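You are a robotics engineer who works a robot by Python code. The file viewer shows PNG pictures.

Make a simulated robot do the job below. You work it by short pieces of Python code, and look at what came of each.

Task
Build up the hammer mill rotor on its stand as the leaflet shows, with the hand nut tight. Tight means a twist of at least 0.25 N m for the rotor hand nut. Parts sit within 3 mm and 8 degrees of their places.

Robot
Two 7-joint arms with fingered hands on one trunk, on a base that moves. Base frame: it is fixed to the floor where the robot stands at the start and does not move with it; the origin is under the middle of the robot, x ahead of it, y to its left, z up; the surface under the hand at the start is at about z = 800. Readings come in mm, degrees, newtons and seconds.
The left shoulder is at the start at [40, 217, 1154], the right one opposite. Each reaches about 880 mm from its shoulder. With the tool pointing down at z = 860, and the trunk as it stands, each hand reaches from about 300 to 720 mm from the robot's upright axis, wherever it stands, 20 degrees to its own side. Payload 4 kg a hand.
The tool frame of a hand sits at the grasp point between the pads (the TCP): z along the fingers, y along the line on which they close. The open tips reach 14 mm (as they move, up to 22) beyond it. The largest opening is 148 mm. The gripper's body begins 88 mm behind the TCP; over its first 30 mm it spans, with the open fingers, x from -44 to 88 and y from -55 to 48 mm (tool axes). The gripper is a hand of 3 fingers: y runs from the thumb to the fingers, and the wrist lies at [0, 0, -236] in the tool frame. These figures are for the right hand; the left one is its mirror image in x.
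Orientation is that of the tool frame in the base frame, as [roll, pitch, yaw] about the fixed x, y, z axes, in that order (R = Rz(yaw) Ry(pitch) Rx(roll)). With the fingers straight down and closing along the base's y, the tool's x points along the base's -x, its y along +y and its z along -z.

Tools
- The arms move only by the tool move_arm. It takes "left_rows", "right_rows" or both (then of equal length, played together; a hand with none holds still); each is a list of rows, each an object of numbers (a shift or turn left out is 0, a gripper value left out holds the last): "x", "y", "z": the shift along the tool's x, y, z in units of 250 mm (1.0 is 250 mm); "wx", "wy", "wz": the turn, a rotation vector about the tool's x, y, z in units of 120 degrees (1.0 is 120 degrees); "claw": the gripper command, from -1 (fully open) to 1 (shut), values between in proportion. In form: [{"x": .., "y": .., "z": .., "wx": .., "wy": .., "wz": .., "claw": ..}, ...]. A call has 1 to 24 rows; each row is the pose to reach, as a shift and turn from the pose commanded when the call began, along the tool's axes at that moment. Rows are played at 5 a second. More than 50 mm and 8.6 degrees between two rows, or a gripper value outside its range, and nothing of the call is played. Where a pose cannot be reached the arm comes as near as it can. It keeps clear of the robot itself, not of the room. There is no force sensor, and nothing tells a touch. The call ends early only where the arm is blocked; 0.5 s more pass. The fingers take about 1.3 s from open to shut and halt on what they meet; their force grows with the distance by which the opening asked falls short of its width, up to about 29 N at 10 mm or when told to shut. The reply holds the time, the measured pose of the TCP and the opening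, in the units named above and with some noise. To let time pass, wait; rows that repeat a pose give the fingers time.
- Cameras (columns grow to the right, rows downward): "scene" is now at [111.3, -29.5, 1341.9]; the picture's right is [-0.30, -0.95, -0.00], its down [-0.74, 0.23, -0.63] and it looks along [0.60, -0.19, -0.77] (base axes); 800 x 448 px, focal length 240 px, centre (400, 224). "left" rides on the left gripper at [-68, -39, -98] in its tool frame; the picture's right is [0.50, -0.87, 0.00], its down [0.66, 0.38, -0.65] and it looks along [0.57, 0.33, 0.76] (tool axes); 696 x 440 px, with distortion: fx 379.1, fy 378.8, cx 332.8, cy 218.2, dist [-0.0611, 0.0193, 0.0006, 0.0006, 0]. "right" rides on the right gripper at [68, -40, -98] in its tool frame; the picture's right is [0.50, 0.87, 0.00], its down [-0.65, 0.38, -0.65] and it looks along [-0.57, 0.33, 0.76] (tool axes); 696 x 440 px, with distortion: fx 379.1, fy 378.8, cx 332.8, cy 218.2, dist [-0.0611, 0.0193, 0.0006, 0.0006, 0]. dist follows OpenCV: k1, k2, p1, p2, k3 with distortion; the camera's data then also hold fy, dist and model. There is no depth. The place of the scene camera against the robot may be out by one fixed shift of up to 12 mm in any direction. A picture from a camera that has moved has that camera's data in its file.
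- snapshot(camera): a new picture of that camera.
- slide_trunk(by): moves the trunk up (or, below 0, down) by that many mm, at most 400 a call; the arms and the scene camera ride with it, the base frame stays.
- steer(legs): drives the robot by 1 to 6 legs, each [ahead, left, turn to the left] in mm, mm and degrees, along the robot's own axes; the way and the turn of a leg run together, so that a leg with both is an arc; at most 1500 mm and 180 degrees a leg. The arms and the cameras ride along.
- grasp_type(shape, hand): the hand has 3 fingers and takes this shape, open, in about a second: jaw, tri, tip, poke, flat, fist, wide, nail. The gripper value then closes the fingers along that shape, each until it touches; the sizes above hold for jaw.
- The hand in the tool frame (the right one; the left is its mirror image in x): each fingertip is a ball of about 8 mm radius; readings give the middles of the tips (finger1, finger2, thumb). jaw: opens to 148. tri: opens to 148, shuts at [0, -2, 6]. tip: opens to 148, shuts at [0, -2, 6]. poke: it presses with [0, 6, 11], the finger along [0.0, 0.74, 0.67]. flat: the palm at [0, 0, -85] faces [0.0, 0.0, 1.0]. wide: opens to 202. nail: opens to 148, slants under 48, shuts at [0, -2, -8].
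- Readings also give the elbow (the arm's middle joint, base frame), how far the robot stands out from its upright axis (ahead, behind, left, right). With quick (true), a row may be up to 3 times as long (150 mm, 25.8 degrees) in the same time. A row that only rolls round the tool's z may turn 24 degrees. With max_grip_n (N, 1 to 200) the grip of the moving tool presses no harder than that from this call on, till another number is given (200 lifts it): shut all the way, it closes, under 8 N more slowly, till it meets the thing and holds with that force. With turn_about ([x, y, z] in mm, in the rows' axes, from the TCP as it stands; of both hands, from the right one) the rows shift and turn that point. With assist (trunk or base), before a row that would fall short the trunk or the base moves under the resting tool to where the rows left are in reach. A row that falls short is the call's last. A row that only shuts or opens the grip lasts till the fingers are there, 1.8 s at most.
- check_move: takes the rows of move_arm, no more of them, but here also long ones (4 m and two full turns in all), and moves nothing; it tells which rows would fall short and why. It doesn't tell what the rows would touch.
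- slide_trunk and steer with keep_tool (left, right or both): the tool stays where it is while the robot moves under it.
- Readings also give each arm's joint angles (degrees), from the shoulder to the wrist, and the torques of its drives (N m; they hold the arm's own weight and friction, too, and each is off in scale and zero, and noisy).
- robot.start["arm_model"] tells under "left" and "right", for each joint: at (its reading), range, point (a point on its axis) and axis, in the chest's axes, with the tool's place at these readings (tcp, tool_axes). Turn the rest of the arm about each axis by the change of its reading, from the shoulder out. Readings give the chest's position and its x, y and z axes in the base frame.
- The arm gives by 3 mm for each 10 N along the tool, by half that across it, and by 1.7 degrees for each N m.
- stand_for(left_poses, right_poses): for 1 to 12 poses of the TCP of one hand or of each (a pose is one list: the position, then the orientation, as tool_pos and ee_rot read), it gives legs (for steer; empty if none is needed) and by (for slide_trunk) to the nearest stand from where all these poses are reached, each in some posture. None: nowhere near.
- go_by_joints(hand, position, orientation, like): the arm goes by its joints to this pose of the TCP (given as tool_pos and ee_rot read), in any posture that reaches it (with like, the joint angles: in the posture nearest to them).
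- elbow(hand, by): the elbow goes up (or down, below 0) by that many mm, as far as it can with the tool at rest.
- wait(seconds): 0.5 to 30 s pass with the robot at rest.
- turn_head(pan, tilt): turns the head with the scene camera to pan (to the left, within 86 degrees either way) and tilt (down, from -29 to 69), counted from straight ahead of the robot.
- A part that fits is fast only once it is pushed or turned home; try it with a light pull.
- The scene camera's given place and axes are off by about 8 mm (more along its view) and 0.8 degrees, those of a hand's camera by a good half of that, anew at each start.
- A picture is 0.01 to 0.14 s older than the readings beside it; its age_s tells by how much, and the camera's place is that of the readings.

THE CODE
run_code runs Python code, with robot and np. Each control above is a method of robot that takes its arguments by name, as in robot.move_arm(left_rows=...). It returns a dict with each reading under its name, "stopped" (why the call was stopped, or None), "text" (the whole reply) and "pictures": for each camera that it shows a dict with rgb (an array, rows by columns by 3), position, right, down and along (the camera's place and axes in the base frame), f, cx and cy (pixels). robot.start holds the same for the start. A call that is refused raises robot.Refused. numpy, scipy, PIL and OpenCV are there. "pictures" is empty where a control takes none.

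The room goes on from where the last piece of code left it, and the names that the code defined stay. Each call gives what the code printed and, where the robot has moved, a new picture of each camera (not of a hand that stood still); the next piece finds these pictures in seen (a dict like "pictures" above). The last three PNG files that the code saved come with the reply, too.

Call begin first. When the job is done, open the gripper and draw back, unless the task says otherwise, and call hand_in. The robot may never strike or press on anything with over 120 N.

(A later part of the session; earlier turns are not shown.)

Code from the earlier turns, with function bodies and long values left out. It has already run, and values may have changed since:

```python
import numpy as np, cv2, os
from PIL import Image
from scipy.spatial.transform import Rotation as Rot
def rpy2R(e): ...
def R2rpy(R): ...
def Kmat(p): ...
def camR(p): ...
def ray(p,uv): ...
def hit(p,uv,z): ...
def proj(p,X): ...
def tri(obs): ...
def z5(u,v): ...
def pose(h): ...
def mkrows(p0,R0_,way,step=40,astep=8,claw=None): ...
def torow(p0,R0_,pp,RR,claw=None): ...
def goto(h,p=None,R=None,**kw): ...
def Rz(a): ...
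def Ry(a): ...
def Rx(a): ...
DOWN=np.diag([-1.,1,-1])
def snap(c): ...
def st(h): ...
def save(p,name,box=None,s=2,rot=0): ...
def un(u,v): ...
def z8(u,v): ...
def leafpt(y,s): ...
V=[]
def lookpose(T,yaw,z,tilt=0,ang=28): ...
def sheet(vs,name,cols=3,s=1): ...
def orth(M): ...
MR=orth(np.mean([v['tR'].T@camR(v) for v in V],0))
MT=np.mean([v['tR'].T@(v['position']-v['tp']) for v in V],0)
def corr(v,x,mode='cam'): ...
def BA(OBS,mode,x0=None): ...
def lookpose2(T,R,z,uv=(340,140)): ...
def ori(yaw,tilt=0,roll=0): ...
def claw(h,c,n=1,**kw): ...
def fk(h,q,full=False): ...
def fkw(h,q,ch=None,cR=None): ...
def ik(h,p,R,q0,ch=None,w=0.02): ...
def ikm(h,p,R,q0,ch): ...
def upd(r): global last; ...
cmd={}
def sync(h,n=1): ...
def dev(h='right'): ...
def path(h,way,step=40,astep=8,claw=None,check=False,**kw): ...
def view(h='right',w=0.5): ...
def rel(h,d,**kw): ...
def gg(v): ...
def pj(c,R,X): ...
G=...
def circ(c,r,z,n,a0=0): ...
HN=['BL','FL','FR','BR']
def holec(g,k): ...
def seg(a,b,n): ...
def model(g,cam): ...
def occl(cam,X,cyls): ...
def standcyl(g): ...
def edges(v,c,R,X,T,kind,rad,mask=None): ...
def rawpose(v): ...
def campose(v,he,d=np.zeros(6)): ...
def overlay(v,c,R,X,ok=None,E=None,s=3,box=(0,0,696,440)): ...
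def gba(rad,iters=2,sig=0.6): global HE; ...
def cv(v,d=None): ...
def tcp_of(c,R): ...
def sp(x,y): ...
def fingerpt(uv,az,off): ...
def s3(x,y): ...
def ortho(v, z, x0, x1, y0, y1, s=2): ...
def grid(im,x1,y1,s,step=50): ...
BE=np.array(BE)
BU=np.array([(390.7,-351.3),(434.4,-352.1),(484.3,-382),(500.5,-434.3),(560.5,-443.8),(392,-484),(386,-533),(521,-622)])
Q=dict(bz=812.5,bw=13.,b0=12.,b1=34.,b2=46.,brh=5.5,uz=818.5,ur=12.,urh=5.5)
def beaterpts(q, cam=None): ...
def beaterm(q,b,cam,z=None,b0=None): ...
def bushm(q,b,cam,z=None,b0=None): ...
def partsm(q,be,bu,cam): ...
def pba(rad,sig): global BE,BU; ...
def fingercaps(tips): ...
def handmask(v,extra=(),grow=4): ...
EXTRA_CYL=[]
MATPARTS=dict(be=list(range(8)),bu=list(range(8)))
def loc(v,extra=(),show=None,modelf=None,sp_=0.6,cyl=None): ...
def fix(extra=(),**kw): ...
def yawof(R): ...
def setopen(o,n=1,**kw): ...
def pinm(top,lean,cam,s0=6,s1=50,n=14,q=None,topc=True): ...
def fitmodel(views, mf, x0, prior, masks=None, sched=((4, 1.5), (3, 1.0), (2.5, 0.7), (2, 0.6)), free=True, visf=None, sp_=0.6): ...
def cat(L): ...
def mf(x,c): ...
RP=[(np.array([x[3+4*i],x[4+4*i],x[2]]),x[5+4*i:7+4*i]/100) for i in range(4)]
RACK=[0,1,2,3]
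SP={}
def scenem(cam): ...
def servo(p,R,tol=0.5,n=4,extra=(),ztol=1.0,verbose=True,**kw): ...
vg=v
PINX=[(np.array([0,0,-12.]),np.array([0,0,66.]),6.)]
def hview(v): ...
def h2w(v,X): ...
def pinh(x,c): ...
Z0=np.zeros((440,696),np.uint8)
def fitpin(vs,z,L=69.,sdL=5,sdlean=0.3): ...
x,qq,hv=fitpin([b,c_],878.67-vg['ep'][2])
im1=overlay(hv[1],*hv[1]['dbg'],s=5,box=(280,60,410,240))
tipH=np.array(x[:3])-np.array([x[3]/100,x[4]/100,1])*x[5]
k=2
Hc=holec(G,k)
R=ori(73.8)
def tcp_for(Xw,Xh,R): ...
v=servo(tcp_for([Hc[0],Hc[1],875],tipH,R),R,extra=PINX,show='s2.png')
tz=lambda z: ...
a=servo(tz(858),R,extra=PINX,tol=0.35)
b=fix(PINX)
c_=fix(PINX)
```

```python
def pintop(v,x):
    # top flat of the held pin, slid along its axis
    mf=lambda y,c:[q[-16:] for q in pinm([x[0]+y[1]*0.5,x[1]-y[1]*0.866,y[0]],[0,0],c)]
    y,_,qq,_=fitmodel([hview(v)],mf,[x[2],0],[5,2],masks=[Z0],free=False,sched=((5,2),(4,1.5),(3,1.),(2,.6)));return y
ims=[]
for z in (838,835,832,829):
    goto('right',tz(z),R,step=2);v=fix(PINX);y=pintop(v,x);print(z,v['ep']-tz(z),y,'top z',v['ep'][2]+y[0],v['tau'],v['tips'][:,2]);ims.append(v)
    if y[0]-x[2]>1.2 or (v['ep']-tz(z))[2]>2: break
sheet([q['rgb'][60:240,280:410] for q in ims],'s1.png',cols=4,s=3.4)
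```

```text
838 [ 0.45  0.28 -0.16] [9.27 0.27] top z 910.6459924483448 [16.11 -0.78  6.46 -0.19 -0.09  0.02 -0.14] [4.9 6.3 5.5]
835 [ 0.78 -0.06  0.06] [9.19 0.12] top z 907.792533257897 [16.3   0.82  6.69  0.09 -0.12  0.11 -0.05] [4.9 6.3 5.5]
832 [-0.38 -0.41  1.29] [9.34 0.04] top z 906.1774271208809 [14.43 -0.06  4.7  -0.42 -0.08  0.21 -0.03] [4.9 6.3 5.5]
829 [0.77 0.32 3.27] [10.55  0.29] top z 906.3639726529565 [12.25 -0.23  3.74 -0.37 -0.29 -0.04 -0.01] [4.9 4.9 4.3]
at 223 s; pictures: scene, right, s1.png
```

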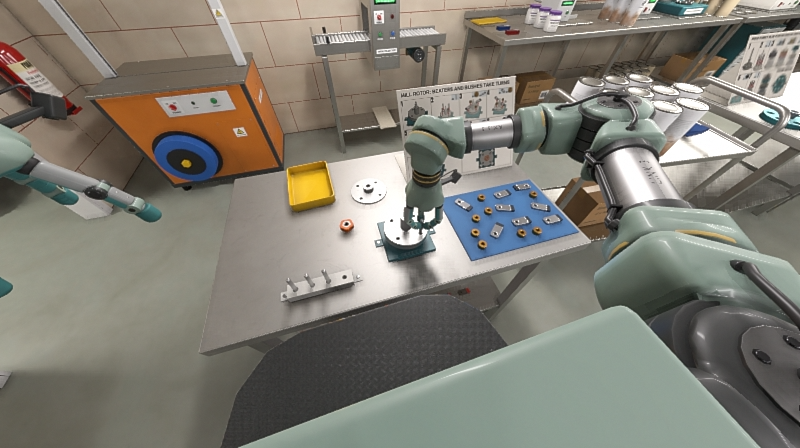

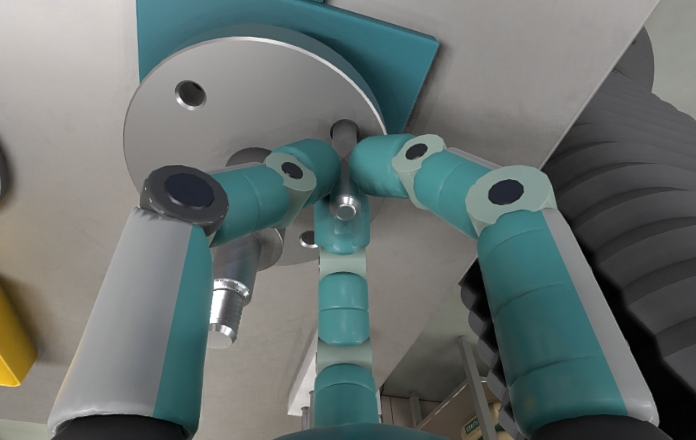

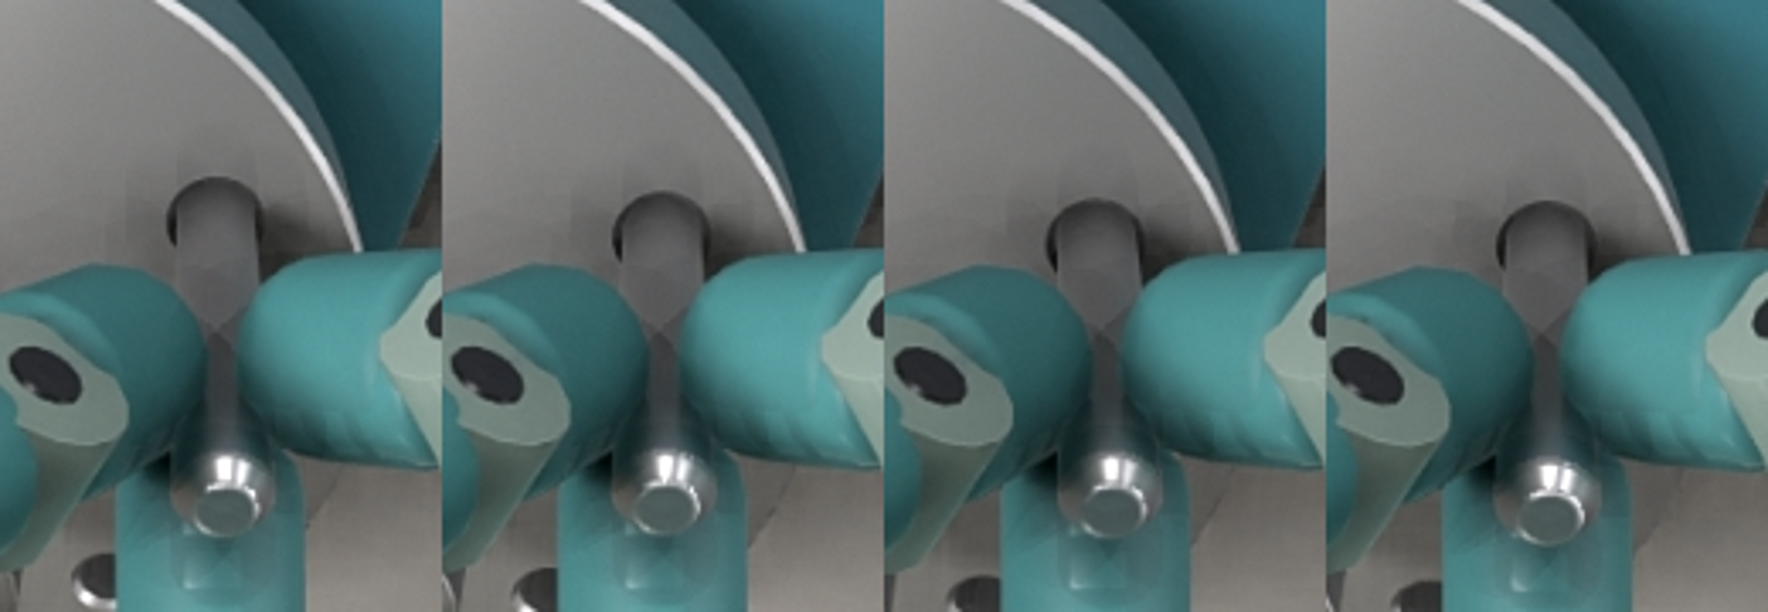

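```python
rel('right',[0,0,3]);setopen(24,2);v=fix();a=v
rel('right',[0,0,30],step=10);b=fix()
SP[2]=(np.array([Hc[0],Hc[1],907.]),np.zeros(2))
def upd_cyl():
    EXTRA_CYL[:]=[(p[0][0],p[0][1],6,852,p[0][2]) for p in SP.values()]
upd_cyl()
goto('right',[Hc[0],Hc[1],1000]);
YAWH={0:133.8,1:-16.2,2:73.8,3:43.8}
def pickpin(i):
    P=RP[i][0];R=ori(90)
    path('right',[([P[0]+10,P[1]-20,990],R),([P[0],P[1],920],R)]);setopen(26);fix()
    goto('right',[P[0],P[1],890],R,step=15);servo([P[0],P[1],890],R,tol=0.7)
    goto('right',[P[0],P[1],869],R,step=8);servo([P[0],P[1],869],R,tol=0.4)
    claw('right',1,2,max_grip_n=10);vg=fix();RACK.remove(i)
    rel('right',[0,0,30],step=6);rel('right',[0,0,60],step=20);b=fix(PINX)
    path('right',[([420,P[1]-40,1020],R)]);c_=fix(PINX)
    x,qq,hv=fitpin([b,c_],878.67-vg['ep'][2],L=73.7,sdL=0.3,sdlean=3);print('held',x,qq,vg['open'])
    return x,[vg,b,c_]
x,vs=pickpin(1)
sheet([q['rgb'][60:240,280:410] for q in [a]+vs],'s1.png',cols=4,s=3.4)
```

```text
servo 2 err [-0.21  0.31 -0.71] [ 0.12  0.25 -0.2 ] (112, 0.31, [0.21, 0.26, 0.34])
servo 3 err [ 0.19  0.16 -0.47] [-0.    0.2  -0.15] (108, 0.4, [0.22, 0.32, 0.31])
held [ 1.   -0.36  9.57 -0.15 -0.21 73.69] (107, 0.34) 8.2
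at 247 s; pictures: scene, right, s1.png
```

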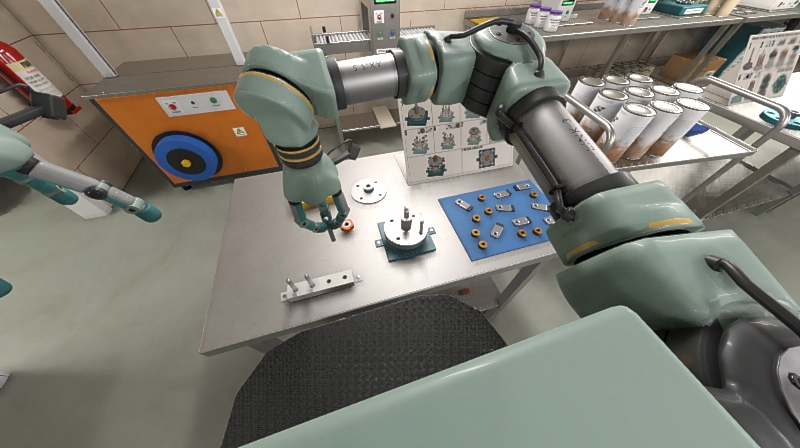

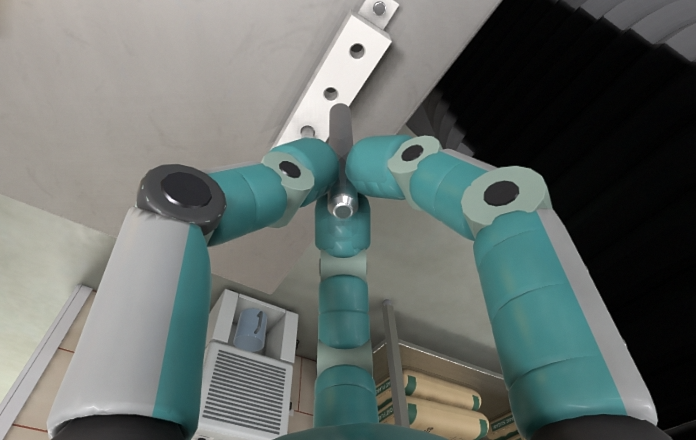

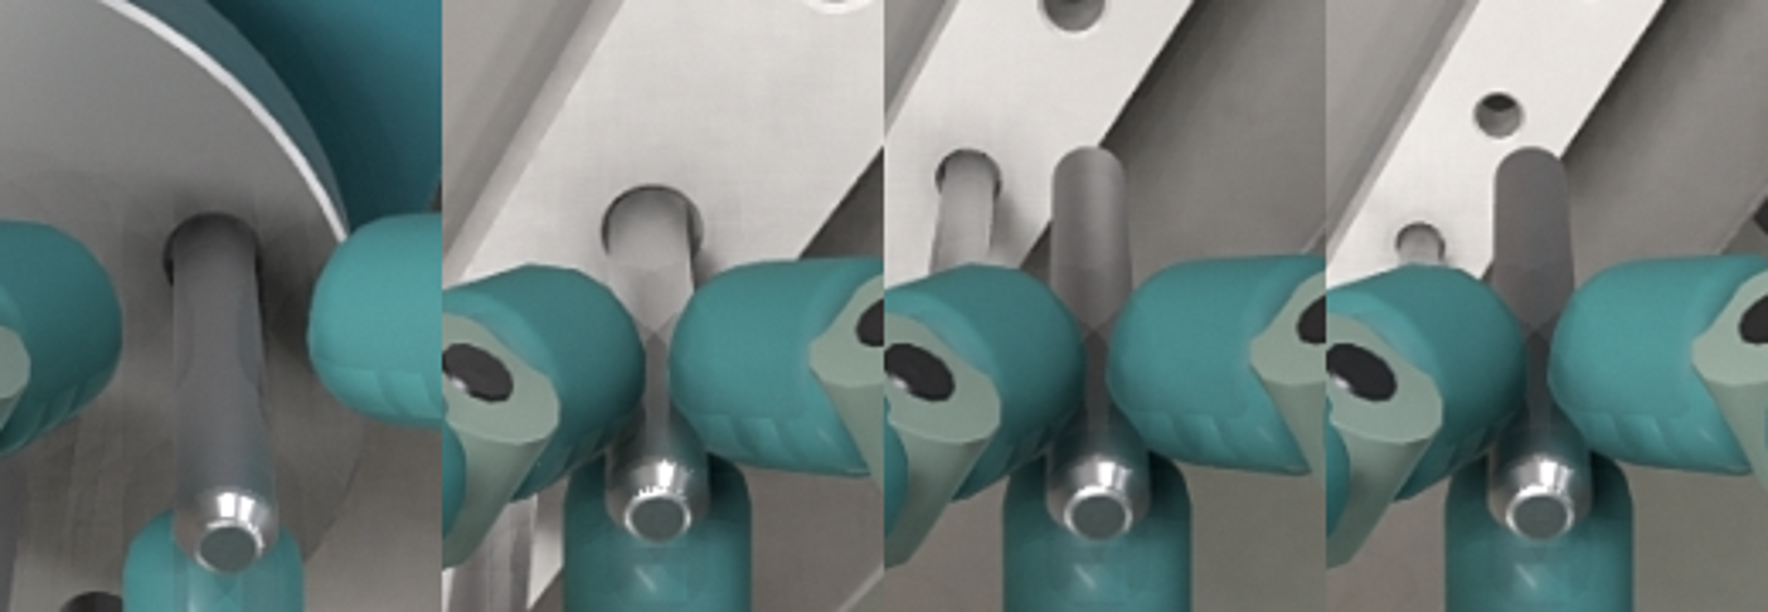

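```python
def placepin(k,x):
    Hc=holec(G,k);R=ori(YAWH[k]);tipH=np.array(x[:3])-np.array([x[3]/100,x[4]/100,1])*x[5]
    tz=lambda z:tcp_for([Hc[0],Hc[1],z],tipH,R)
    goto('right',tz(956),R);fix(PINX)
    goto('right',tz(875),R,step=20);servo(tz(875),R,extra=PINX,tol=1)
    goto('right',tz(858),R,step=8);a=servo(tz(858),R,extra=PINX,tol=0.5);ims=[a];y0=pintop(a,x)
    for z in (849,843,837,831):
        goto('right',tz(z),R,step=2);v=fix(PINX);y=pintop(v,x);e=v['ep']-tz(z);top=v['ep'][2]+y[0];print(z,e,y,'top z %.1f'%top,v['tau'][:3]);ims.append(v)
        if z>835 and (y[0]-y0[0]>1.5 or e[2]>2.2):
            sheet([q['rgb'][60:240,280:410] for q in ims],'s1.png',cols=5,s=2.7);raise RuntimeError('resistance')
    if top>908.5: sheet([q['rgb'][60:240,280:410] for q in ims],'s1.png',cols=5,s=2.7);raise RuntimeError('not seated')
    rel('right',[0,0,max(0,e[2])]);setopen(24,2);ims.append(fix())
    rel('right',[0,0,30],step=10);SP[k]=(np.array([Hc[0],Hc[1],907.]),np.zeros(2));upd_cyl();fix()
    goto('right',[Hc[0],Hc[1],1000]);return ims
ims=placepin(3,x)
sheet([q['rgb'][60:240,280:410] for q in ims],'s1.png',cols=6,s=2.2)
```

```text
servo 2 err [-0.56 -0.43  0.4 ] [-0.04  0.03  0.13] (61, 0.24, [0.24, 0.22, 0.37])
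servo 1 err [ 0.02 -0.45 -0.55] [-0.03 -0.06  0.14] (59, 0.25, [0.23, 0.2, 0.32])
849 [-0.45  0.26 -0.76] [ 9.74 -0.23] top z 922.1 [17.46 -0.06  6.66]
843 [-0.51  0.22  0.59] [ 9.44 -0.4 ] top z 917.1 [17.67 -0.16  6.76]
837 [-0.07 -0.04 -0.87] [ 9.31 -0.14] top z 909.6 [17.56  0.51  7.33]
831 [ 0.1  -0.02  2.34] [ 9.71 -0.27] top z 907.2 [16.21 -0.09  5.5 ]
at 268 s; pictures: scene, right, s1.png
```

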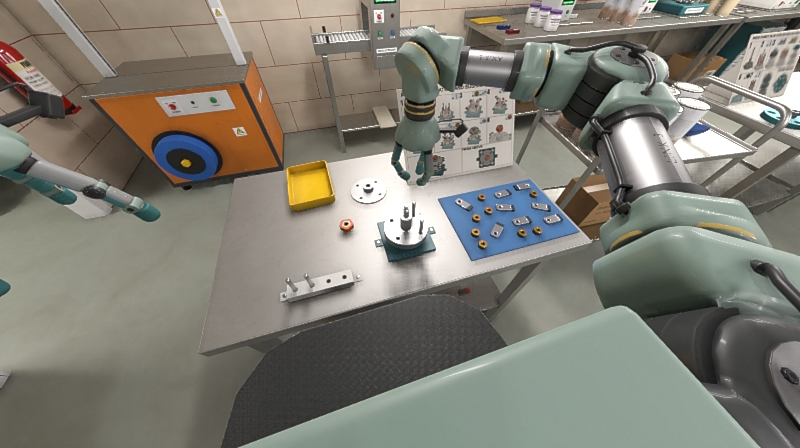

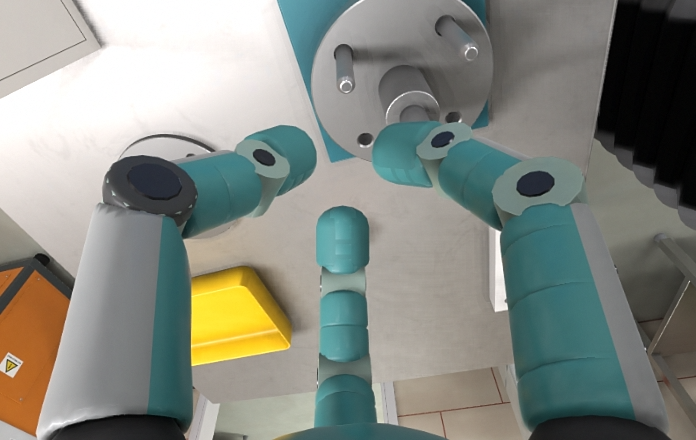

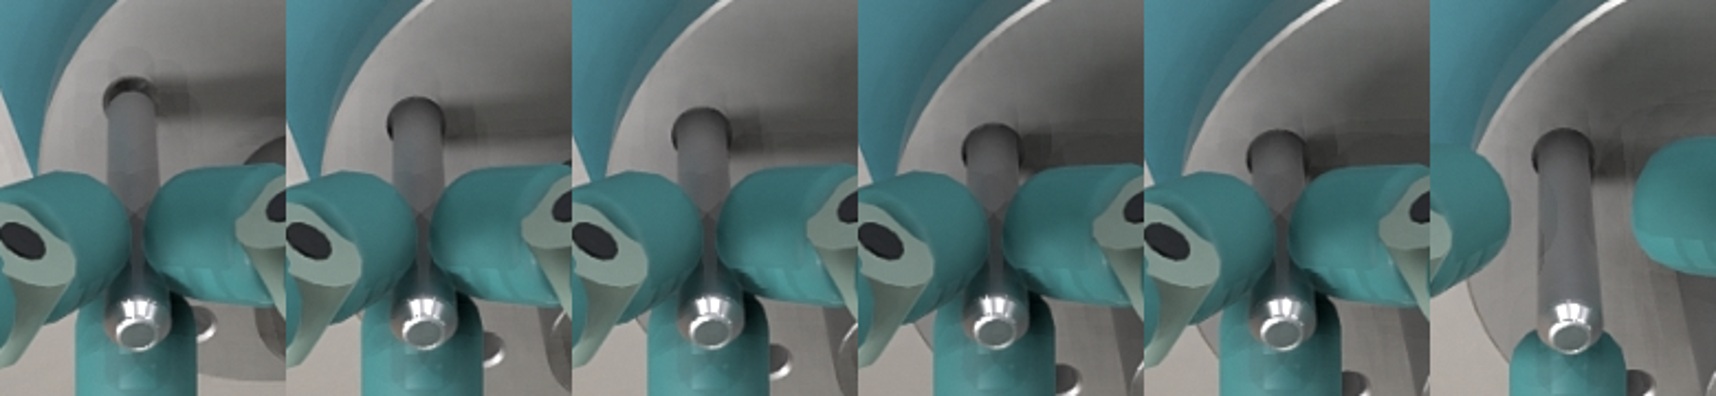

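```python
x,vs=pickpin(2)
tipH=np.array(x[:3])-np.array([x[3]/100,x[4]/100,1])*x[5]
assert np.hypot(*x[3:5])<3
ims1=placepin(0,x)
x,vs=pickpin(3)
assert np.hypot(*x[3:5])<3
ims2=placepin(1,x)
sheet([q['rgb'][60:240,280:410] for q in ims1+ims2],'s1.png',cols=6,s=1.8)
```

```text
servo 3 err [-0.67 -0.17  0.31] [ 0.04 -0.06 -0.18] (77, 0.35, [0.22, 0.29, 0.4])
servo 4 err [-0.16  0.73 -1.57] [-0.2   0.25 -0.15] (63, 0.4, [0.24, 0.35, 0.36])
held [-0.4  -0.76  8.22 -2.27 -2.71 73.69] (103, 0.77) 7.4
Traceback (most recent call last):
  File "code37", line 4, in <module>
    assert np.hypot(*x[3:5])<3
           ^^^^^^^^^^^^^^^^^^^
AssertionError
at 290 s; pictures: scene, right
```

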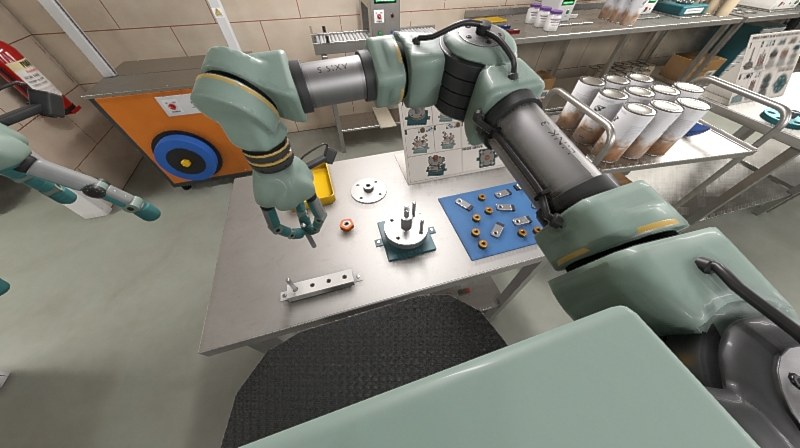

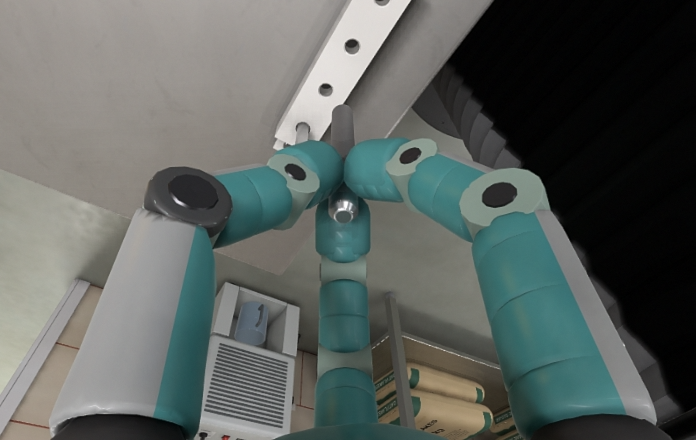

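```python
vg,b,c_=vs
print([q['tips'] for q in vs],[q['ep'] for q in vs])
x,qq,hv=fitpin([c_],878.67-vg['ep'][2],L=73.7,sdL=0.3,sdlean=3);print(x,qq)
x2,qq,hv2=fitpin([c_],10.5,L=73.7,sdL=0.3,sdlean=3);print(x2,qq)
sheet([cv2.resize(q['rgb'][60:240,280:410],None,fx=3,fy=3,interpolation=cv2.INTER_CUBIC) for q in (V[vg['id']-1],vg,b)]+[overlay(h[0],*h[0]['dbg'],s=3,box=(280,60,410,240)) for h in (hv,hv2)],'s1.png',cols=5,s=0.95)
```

```text
[array([[  8.2,   4.4,   4.8],
       [-11.2,   5.9,   5. ],
       [  0.5,  -8.6,   5.5]]), array([[  8.2,   4.4,   4.8],
       [-11.2,   5.9,   5. ],
       [  0.5,  -8.6,   5.5]]), array([[  7.6,   5.1,   5.1],
       [-11.2,   5.9,   5. ],
       [  0.5,  -8.6,   5.5]])] [array([404.92, 116.39, 870.37]), array([404.88, 118.46, 960.09]), array([ 418.76,   74.64, 1021.5 ])]
[-0.29 -0.66  8.24 -2.49 -2.61 73.68] (52, 0.43)
[ 2.    0.49 10.53  1.66 -0.4  73.71] (51, 0.35)
at 290 s; pictures: s1.png
```

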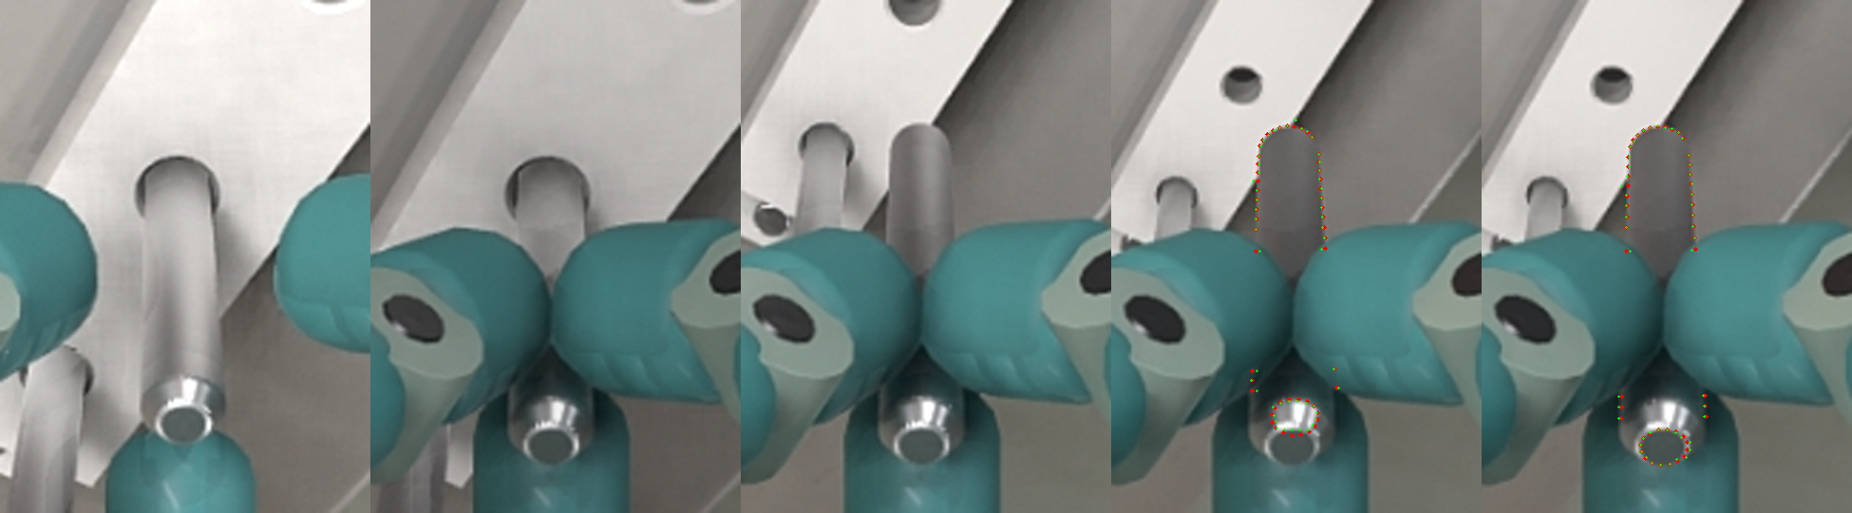

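```python
def fitpin(vs,z,L=73.7,sdL=0.3,sdlean=3):
    best=None
    for s in (-2,0,2,3.5):
        hv=[hview(v) for v in vs]
        x,_,qq,sd=fitmodel(hv,pinh,[0.4+s*0.866,0.4+s*0.5,z,s*1.1,s*0.65,L],[2,2,0.3,sdlean,sdlean,sdL],masks=[Z0]*len(hv),free=False,sched=((4,2),(4,1.5),(3,1.),(2.5,.7),(2,.6)))
        c,R_,X,ok,E=hv[0]['dbg'];uv=pj(c,R_,[np.array(x[:3])])[0] if False else pj(c,R_,np.array([x[:3]]))[0]
        pat=vs[0]['rgb'][int(uv[1])-3:int(uv[1])+5,int(uv[0])-3:int(uv[0])+5].astype(float).std((0,1)).mean()
        sc=qq[1]+pat/30
        if best is None or sc<best[0]: best=(sc,x,qq,hv)
    return best[1:]
x,qq,hv=fitpin([b,c_],9.0);print(x,qq)
def placepin(k,x):
    Hc=holec(G,k);ax=np.array([x[3]/100,x[4]/100,1]);ax/=np.linalg.norm(ax)
    Rc=Rot.from_rotvec(np.cross(ax,[0,0,1])).as_matrix()
    R=Rz(YAWH[k])@Rc@DOWN;tipH=np.array(x[:3])-ax*x[5]
    tz=lambda z:tcp_for([Hc[0],Hc[1],z],tipH,R)
    goto('right',tz(956),R);fix(PINX)
    goto('right',tz(875),R,step=20);servo(tz(875),R,extra=PINX,tol=1)
    goto('right',tz(858),R,step=8);a=servo(tz(858),R,extra=PINX,tol=0.5);ims=[a];y0=pintop(a,x)
    for z in (849,843,837,831):
        goto('right',tz(z),R,step=2);v=fix(PINX);y=pintop(v,x);e=v['ep']-tz(z);top=v['ep'][2]+y[0];print(z,e,y,'top z %.1f'%top,v['tau'][:3]);ims.append(v)
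        if z>835 and (y[0]-y0[0]>1.5 or e[2]>2.2):
            sheet([q['rgb'][60:240,280:410] for q in ims],'s1.png',cols=5,s=2.7);raise RuntimeError('resistance')
    if top>909: sheet([q['rgb'][60:240,280:410] for q in ims],'s1.png',cols=5,s=2.7);raise RuntimeError('not seated')
    rel('right',[0,0,max(0,e[2])]);setopen(24,2);ims.append(fix())
    rel('right',[0,0,30],step=10);SP[k]=(np.array([Hc[0],Hc[1],907.]),np.zeros(2));upd_cyl();fix()
    goto('right',[Hc[0],Hc[1],1000],ori(YAWH[k]));return ims
ims1=placepin(0,x)
sheet([q['rgb'][60:240,280:410] for q in ims1],'s1.png',cols=6,s=2.2)
```

```text
[ 3.08  1.02  9.01  2.9  -0.11 73.7 ] (100, 0.46)
servo 1 err [ 0.46 -0.44  0.37] [ 0.13  0.1  -0.33] (94, 0.46, [0.2, 0.22, 0.28])
servo 4 err [-0.11  0.   -0.62] [-0.02 -0.07  0.14] (85, 0.41, [0.19, 0.2, 0.26])
849 [ 1.05  0.48 -0.88] [8.69 0.51] top z 921.4 [18.77 -0.75  6.85]
843 [-0.73 -0.97  0.11] [8.99 0.17] top z 916.7 [18.26 -0.17  6.53]
837 [ 0.4   0.08 -0.38] [8.77 0.43] top z 910.0 [18.24 -0.6   6.57]
831 [0.41 0.13 2.34] [9.44 0.46] top z 907.4 [16.76 -0.67  5.42]
at 312 s; pictures: scene, right, s1.png
```

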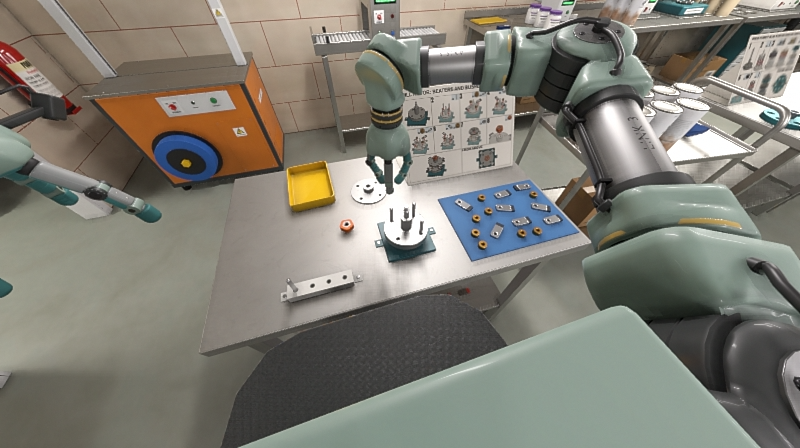

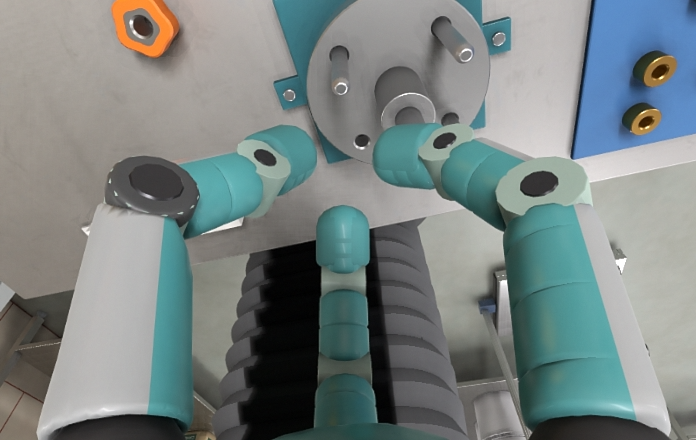

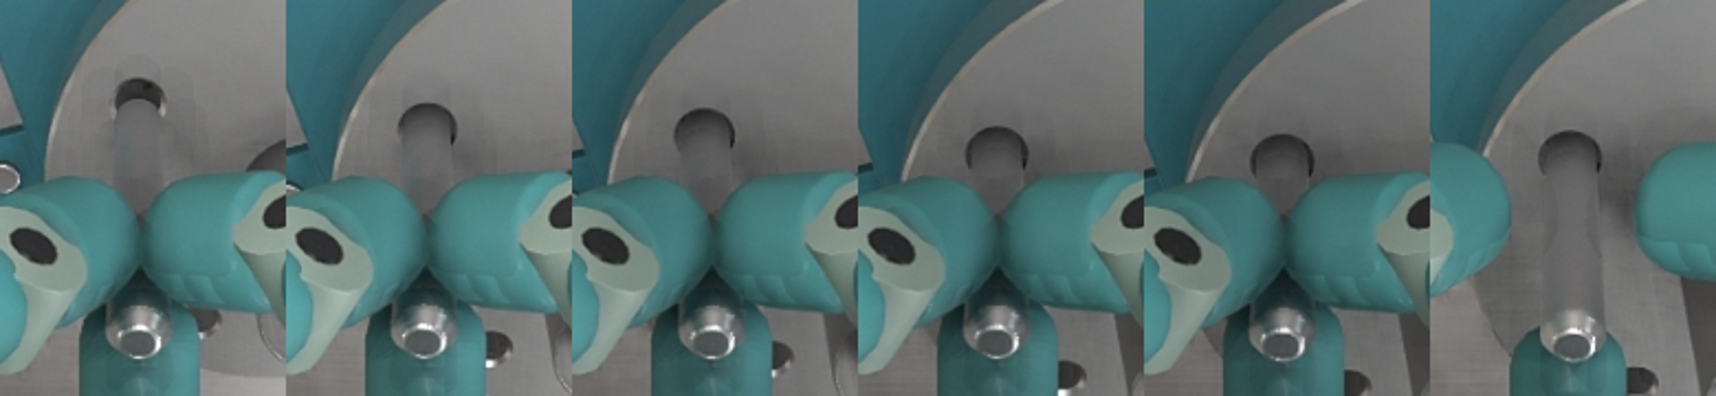

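```python
x,vs=pickpin(3)
assert np.hypot(*x[3:5])<4
goto('right',[440,-60,1020],ori(20))
ims2=placepin(1,x)
sheet([q['rgb'][60:240,280:410] for q in ims2],'s1.png',cols=6,s=2.2)
```

```text
servo 2 err [-0.29  0.18 -0.12] [0.02 0.06 0.05] (44, 0.29, [0.24, 0.32, 0.5])
servo 2 err [ 0.24 -0.23 -0.96] [0.   0.06 0.02] (21, 0.37, [0.36, 0.48, 0.6])
held [-0.51  0.41  8.9  -1.27 -0.19 73.69] (104, 0.73) 6.1
servo 0 err [ 0.03  0.25 -0.9 ] [ 0.06 -0.16 -0.2 ] (84, 1.12, [0.25, 0.25, 0.32])
servo 2 err [-0.1  -0.46 -0.69] [-0.18  0.15  0.27] (71, 0.46, [0.2, 0.24, 0.32])
849 [ 0.08  0.18 -0.22] [9.67 0.5 ] top z 923.2 [16.62 -0.31  6.79]
843 [-0.1   0.74 -1.11] [10.03  0.03] top z 916.7 [16.7  -0.41  6.54]
837 [ 0.12 -0.79  0.2 ] [9.5  0.71] top z 911.5 [16.7   0.51  6.48]
831 [0.34 0.12 1.92] [10.17  0.61] top z 907.9 [14.8  -0.3   5.24]
at 352 s; pictures: scene, right, s1.png
```

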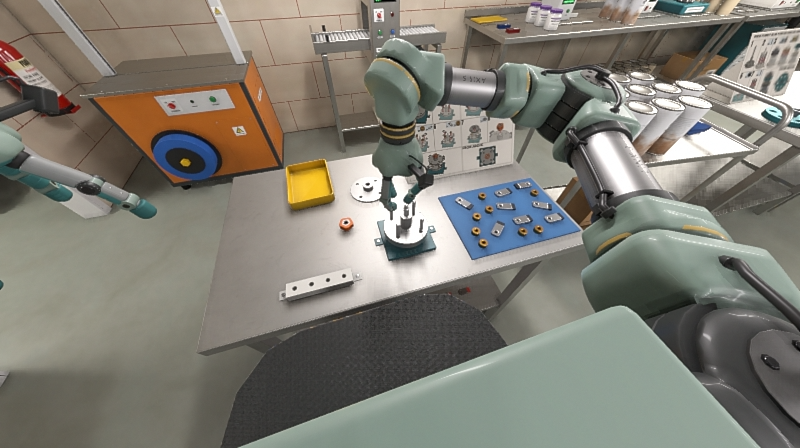

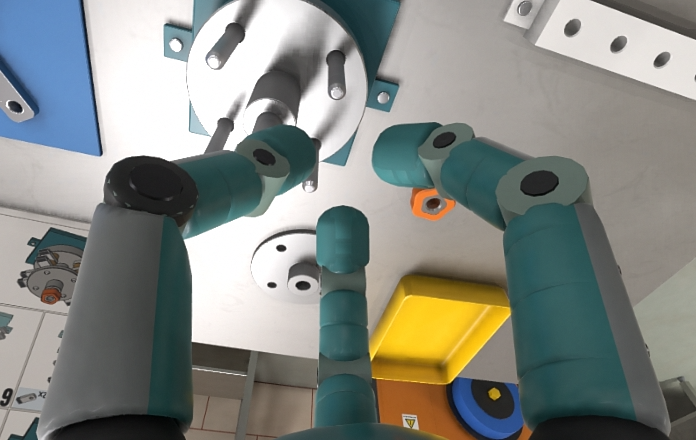

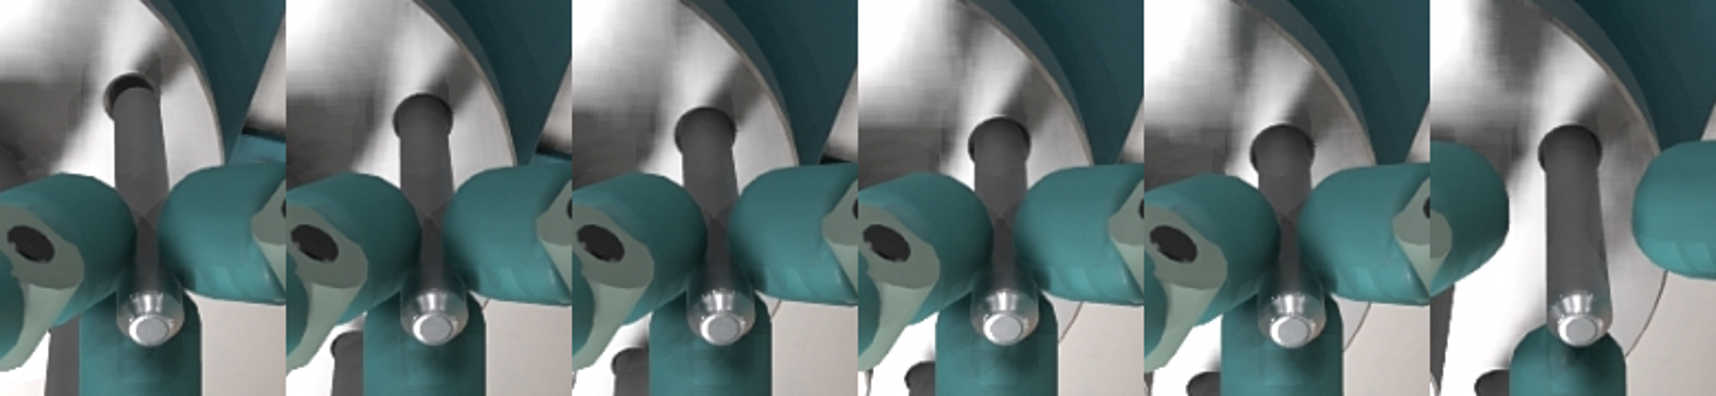

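```python
SKIP={'hole'}
claw('right',-1);vs=[]
for yaw in (0,45,100,150):
    R=ori(yaw);goto('right',lookpose2([489.8,-153.6,880],R,975,(340,140)),R);vs.append(fix());print(vs[-1]['q_'])
def mfp(x,c):
    g=model(G,c);m=g[0]!='hole'
    return cat([pinm(x[5*i:5*i+3],x[5*i+3:5*i+5]/100,c,s1=48) for i in range(4)]+[[a[m] for a in g]])
def visp(c,X,k):
    o=occl(c,X,standcyl(G));return ~o
x0=np.concatenate([np.r_[SP[k][0],0,0] for k in range(4)])
x,ds,qq,sd=fitmodel(vs,mfp,x0,[2,2,2,2,2]*4,visf=visp)
for k in range(4): print(HN[k],x[5*k:5*k+5],'vs hole',x[5*k:5*k+2]-holec(G,k)[:2])
print(qq)
sheet([overlay(v,*v['dbg'],s=3,box=(210,20,480,230)) for v in vs],'s1.png',cols=2)
```

```text
(150, 0.42, [0.23, 0.24, 0.22])
(121, 0.25, [0.23, 0.23, 0.25])
(111, 0.21, [0.23, 0.23, 0.25])
(211, 0.4, [0.21, 0.21, 0.21])
BL [ 523.05 -121.34  907.62   -0.1     0.95] vs hole [-0.1   0.25]
FL [ 457.88 -120.05  907.99   -0.11    0.33] vs hole [0.04 0.19]
FR [ 456.63 -185.11  907.84    0.42    0.52] vs hole [0.14 0.43]
BR [ 521.87 -186.68  908.07    0.05   -0.13] vs hole [0.08 0.21]
(1148, 0.35)
at 363 s; pictures: scene, right, s1.png
```

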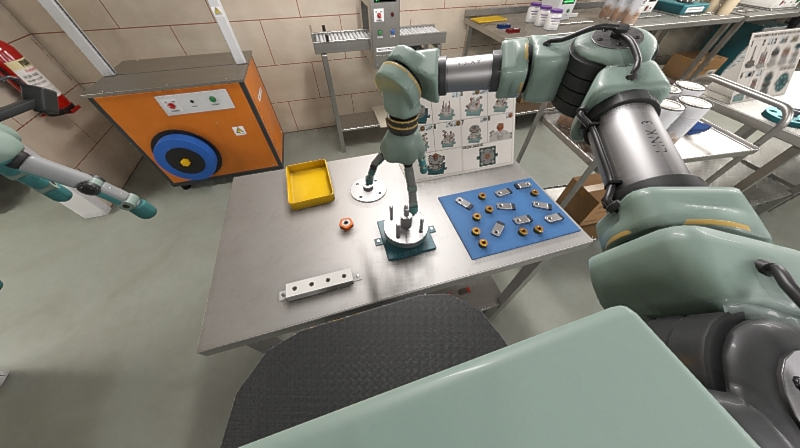

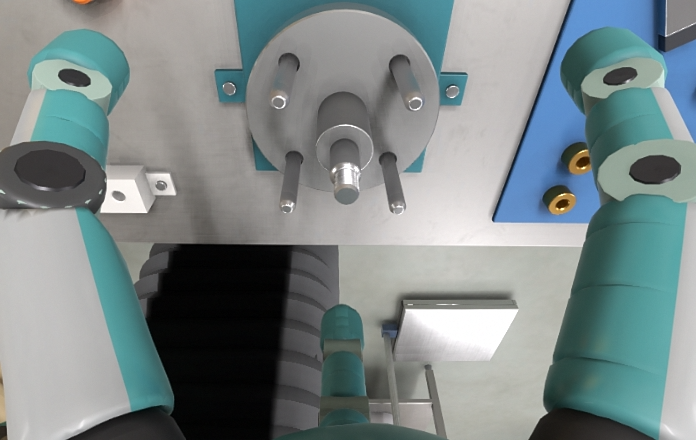

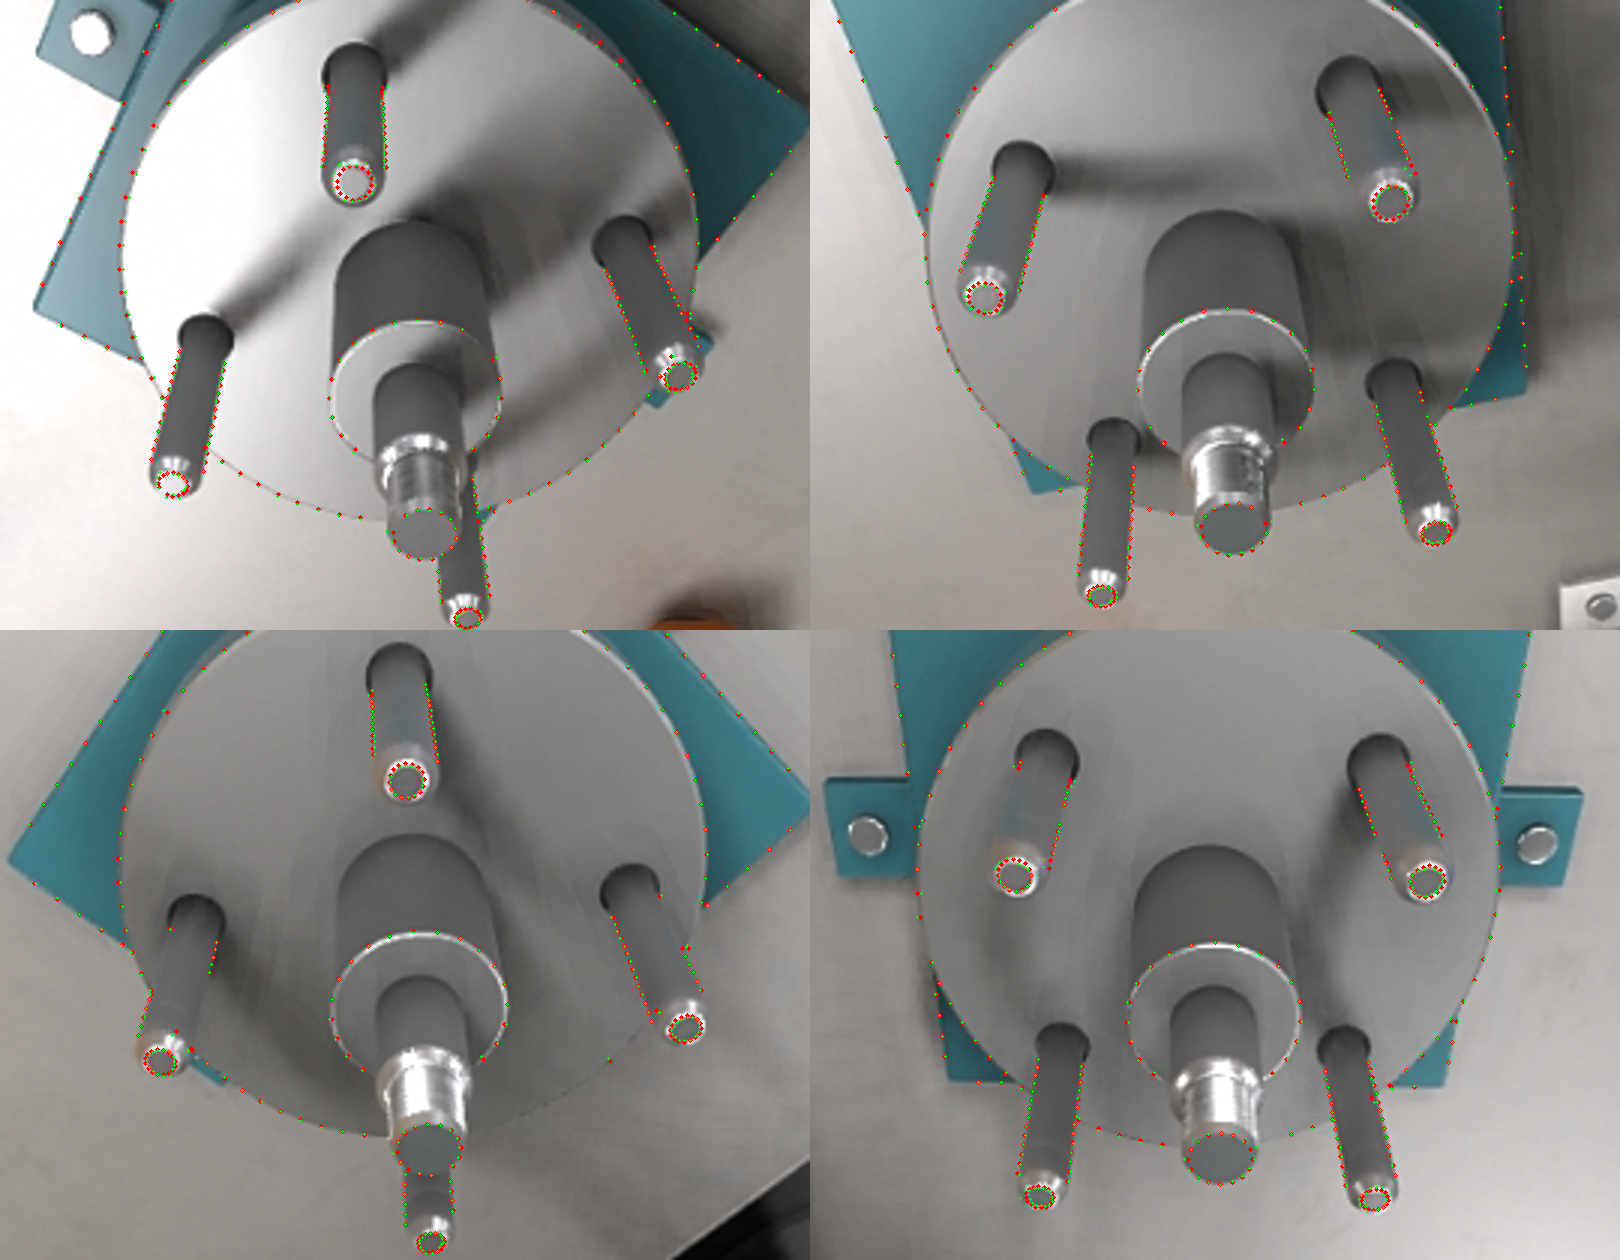

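```python
for k in range(4): SP[k]=(x[5*k:5*k+3].copy(),x[5*k+3:5*k+5]/100)
upd_cyl()
ZD=852.;ZM=805.5
STACK={k:[] for k in range(4)}   # entries: (kind, z bottom, azimuth)
def scenem(cam):
    L=[model(G,cam)]+[beaterm(Q,BE[i],cam) for i in MATPARTS['be']]+[bushm(Q,BU[i],cam) for i in MATPARTS['bu']]
    for k in range(4):
        top=ZD+sum(8 if s=='be' else 14 for s in STACK[k]);L.append(pinm(SP[k][0],SP[k][1],cam,s1=min(48,908-top-2),n=8))
    return cat(L)
def tipsfor(o):
    r=o/2+8;return np.array([[r*0.866,r*0.5,6],[-r*0.866,r*0.5,6],[0,-r,6.]])
def handpts(o):
    P=[];Rr=[]
    for a,b,r in fingercaps(tipsfor(o)):
        for t in np.linspace(0,1,7): P.append(a+(b-a)*t);Rr.append(r)
    return np.array(P),np.array(Rr)
def d2box(P,b):
    L=(P[:,:2]-b[:2])@Rz(b[2])[:2,:2];return np.hypot(np.maximum(np.abs(L[:,0]-17)-29,0),np.maximum(np.abs(L[:,1])-12,0))
def obst(skip=None):
    O=[]
    for i in MATPARTS['be']:
        if skip!=('be',i): O.append(('b',BE[i],ZM+8))
    for i in MATPARTS['bu']:
        if skip!=('bu',i): O.append(('c',np.r_[BU[i],12],ZM+14))
    c=[G['cx'],G['cy']];O+=[('c',np.r_[c,16],897),('c',np.r_[c,8],926),('c',np.r_[c,6],938.5)]
    for k in range(4):
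        if skip==('pin',k): continue
        O.append(('c',np.r_[SP[k][0][:2],5],908));z=ZD
        for s in STACK[k]:
            z+=8 if s=='be' else 14
            O.append(('b',np.r_[SP[k][0][:2],G['a0']+90*k],z) if s=='be' else ('c',np.r_[SP[k][0][:2],12],z))
    return O
def clear(p,yaw,o,skip=None):
    P,Rr=handpts(o);W=np.array(p)+P@ori(yaw).T;m=1e9
    for t,b,z in obst(skip):
        d=d2box(W,b) if t=='b' else np.maximum(np.hypot(*(W[:,:2]-b[:2]).T)-b[2],0)
        m=min(m,(np.hypot(d,np.maximum(W[:,2]-z,0))-Rr).min())
    return m
for k in (0,2):
    print(HN[k],[(y,round(clear([*SP[k][0][:2],867],y,32,('pin',k)),1)) for y in np.arange(-1.2,120,7.5).round(1).tolist()])
for i in range(8):
    ys=np.arange(0,120,10);cl=[clear([*BU[i],820.5],y,34,('bu',i)) for y in ys];print(i,BU[i],np.round(cl))
```

```text
BL [(-1.2, np.float64(-4.8)), (6.3, np.float64(-2.8)), (13.8, np.float64(2.0)), (21.3, np.float64(-2.9)), (28.8, np.float64(-5.0)), (36.3, np.float64(-2.9)), (43.8, np.float64(-3.6)), (51.3, np.float64(-9.0)), (58.8, np.float64(-11.0)), (66.3, np.float64(-13.0)), (73.8, np.float64(-13.0)), (81.3, np.float64(-13.0)), (88.8, np.float64(-11.0)), (96.3, np.float64(-9.5)), (103.8, np.float64(-4.1)), (111.3, np.float64(-2.7)), (118.8, np.float64(-4.8))]
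FR [(-1.2, np.float64(-11.0)), (6.3, np.float64(-13.0)), (13.8, np.float64(-13.0)), (21.3, np.float64(-13.0)), (28.8, np.float64(-11.0)), (36.3, np.float64(-9.3)), (43.8, np.float64(-3.9)), (51.3, np.float64(-3.0)), (58.8, np.float64(-5.1)), (66.3, np.float64(-3.1)), (73.8, np.float64(1.9)), (81.3, np.float64(-2.9)), (88.8, np.float64(-4.9)), (96.3, np.float64(-2.7)), (103.8, np.float64(-4.3)), (111.3, np.float64(-9.7)), (118.8, np.float64(-11.0))]
0 [ 390.27 -351.19] [ 3.  8. 12. 11. 11.  7.  2. -3. -6. -7. -5. -2.]
1 [ 433.92 -352.09] [ 2. -3. -6. -7. -5. -2.  3.  5.  8.  7.  6.  7.]
2 [ 483.51 -382.1 ] [ 4.  3.  2.  4.  7. 12. 10.  7.  4.  1.  1.  3.]
3 [ 499.44 -434.35] [-4. -2.  0.  3.  7.  9.  5.  3.  2.  4.  0. -3.]
4 [ 559.22 -443.86] [10.  7.  6.  6.  9. 14. 12. 11. 13. 13. 14. 12.]
5 [ 391.98 -482.44] [-1.  2.  6.  8.  4.  1. -1. -2. -3. -3. -0. -2.]
6 [ 385.81 -532.08] [ 3.  6.  8.  4.  0. -2. -1.  1.  0. -0.  0.  2.]
7 [ 521.02 -619.85] [ 2.  4.  5.  7.  6.  3.  0. -1. -2. -2. -1.  0.]
at 363 s; pictures: none, as the robot has not moved
```

```python
print([(z,o,round(clear([*SP[2][0][:2],z],73.8,o,('pin',2)),1)) for z in (868,872,876,880) for o in (22,30)])
def bestyaw(p,o,skip,near):
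    ys=np.arange(near-60,near+60.1,2.5);cl=np.array([clear(p,y,o,skip) for y in ys]);j=np.argmax(np.minimum(cl,9)-0.01*np.abs(ys-near));return ys[j],cl[j]
BUX=[(np.array([0,0,2.]),np.array([0,0,14.]),13.)]
def bushh(x,c):
    X1,T1=circ(x[:2],Q['ur'],x[2],32);X2,T2=circ(x[:2],Q['urh'],x[2],16)
    az=np.arctan2(c[1]-x[1],c[0]-x[0])+np.linspace(-0.8,0.8,9);X3=np.array([x[0],x[1],x[2]-13.5])+11.9*np.c_[np.cos(az),np.sin(az),0*az];T3=np.c_[-np.sin(az),np.cos(az),0*az]
    X=np.r_[X1,X2,X3];o=np.array([x[0],x[1],x[2]]);Rt=Rot.from_rotvec(np.radians([x[3],x[4],0])).as_matrix()
    return np.array(['e']*32+['h']*16+['e']*9),(X-o)@Rt.T+o,np.r_[T1,T2,T3]@Rt.T
def tealmask(v):
    a=v['rgb'].astype(int);m=((a[...,1]-a[...,0]>22)&(a[...,2]-a[...,1]<22)).astype(np.uint8);m=cv2.morphologyEx(m,cv2.MORPH_OPEN,np.ones((3,3)));return m
def fitbush(vs,z,sdz=0.4):
    hv=[hview(v) for v in vs];ms=[]
    for v in vs:
        M=handmask(dict(v,tips=v['tips'][[0,2]]),grow=0);ms.append(M)
    x,_,qq,sd=fitmodel(hv,bushh,[0.5,0.3,z,0,0],[2,2,sdz,2,2],masks=ms,free=False,sched=((6,2.5),(5,2),(4,1.5),(3,1.),(2.5,.7),(2,.6)))
    return x,qq,hv
def pickbush(i,near):
    P=np.r_[BU[i],820.8];yaw,cl=bestyaw(P,34,('bu',i),near);R=ori(yaw);print('bush',i,'yaw',yaw,'clear',round(cl,1))
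    c0=cmd['right'][0]
    path('right',[([c0[0],c0[1],max(c0[2],980)],None),([P[0],min(P[1],-330),980],R),([P[0],P[1],900],R)]);setopen(34);fix()
    goto('right',P+[0,0,22],R,step=20);servo(P+[0,0,22],R,tol=0.8,verbose=False)
    goto('right',P,R,step=7);a=servo(P,R,tol=0.5,ztol=0.7)
    claw('right',1,2,max_grip_n=8);MATPARTS['bu'].remove(i);vg=fix(BUX)
    rel('right',[0,0,16],step=8);rel('right',[0,0,40],step=20);b=fix(BUX)
    x,qq,hv=fitbush([b],ZM+13.8-vg['ep'][2]);print('held',x,qq,vg['open'],b['open'])
    return x,[a,vg,b],hv
def crops(vs,box=(270,110,420,260),s=3): return [cv2.resize(q['rgb'][box[1]:box[3],box[0]:box[2]],None,fx=s,fy=s,interpolation=cv2.INTER_CUBIC) for q in vs]
x,vs,hv=pickbush(0,60)
sheet(crops(vs)+[overlay(hv[0],*hv[0]['dbg'],s=3,box=(270,110,420,260))],'s1.png',cols=4)
```

```text
[(868, 22, np.float64(3.8)), (868, 30, np.float64(2.4)), (872, 22, np.float64(4.9)), (872, 30, np.float64(3.6)), (876, 22, np.float64(6.8)), (876, 30, np.float64(5.7)), (880, 22, np.float64(9.3)), (880, 30, np.float64(7.7))]
bush 0 yaw 45.0 clear 9.3
servo 4 err [-0.3   0.72  0.35] [ 0.45 -0.13 -0.02] (97, 0.69, [0.15, 0.15, 0.19])
held [ 1.09  0.76 -1.32  1.37 -1.33] (46, 0.44) 20.8 21.6
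at 383 s; pictures: scene, right, s1.png
```

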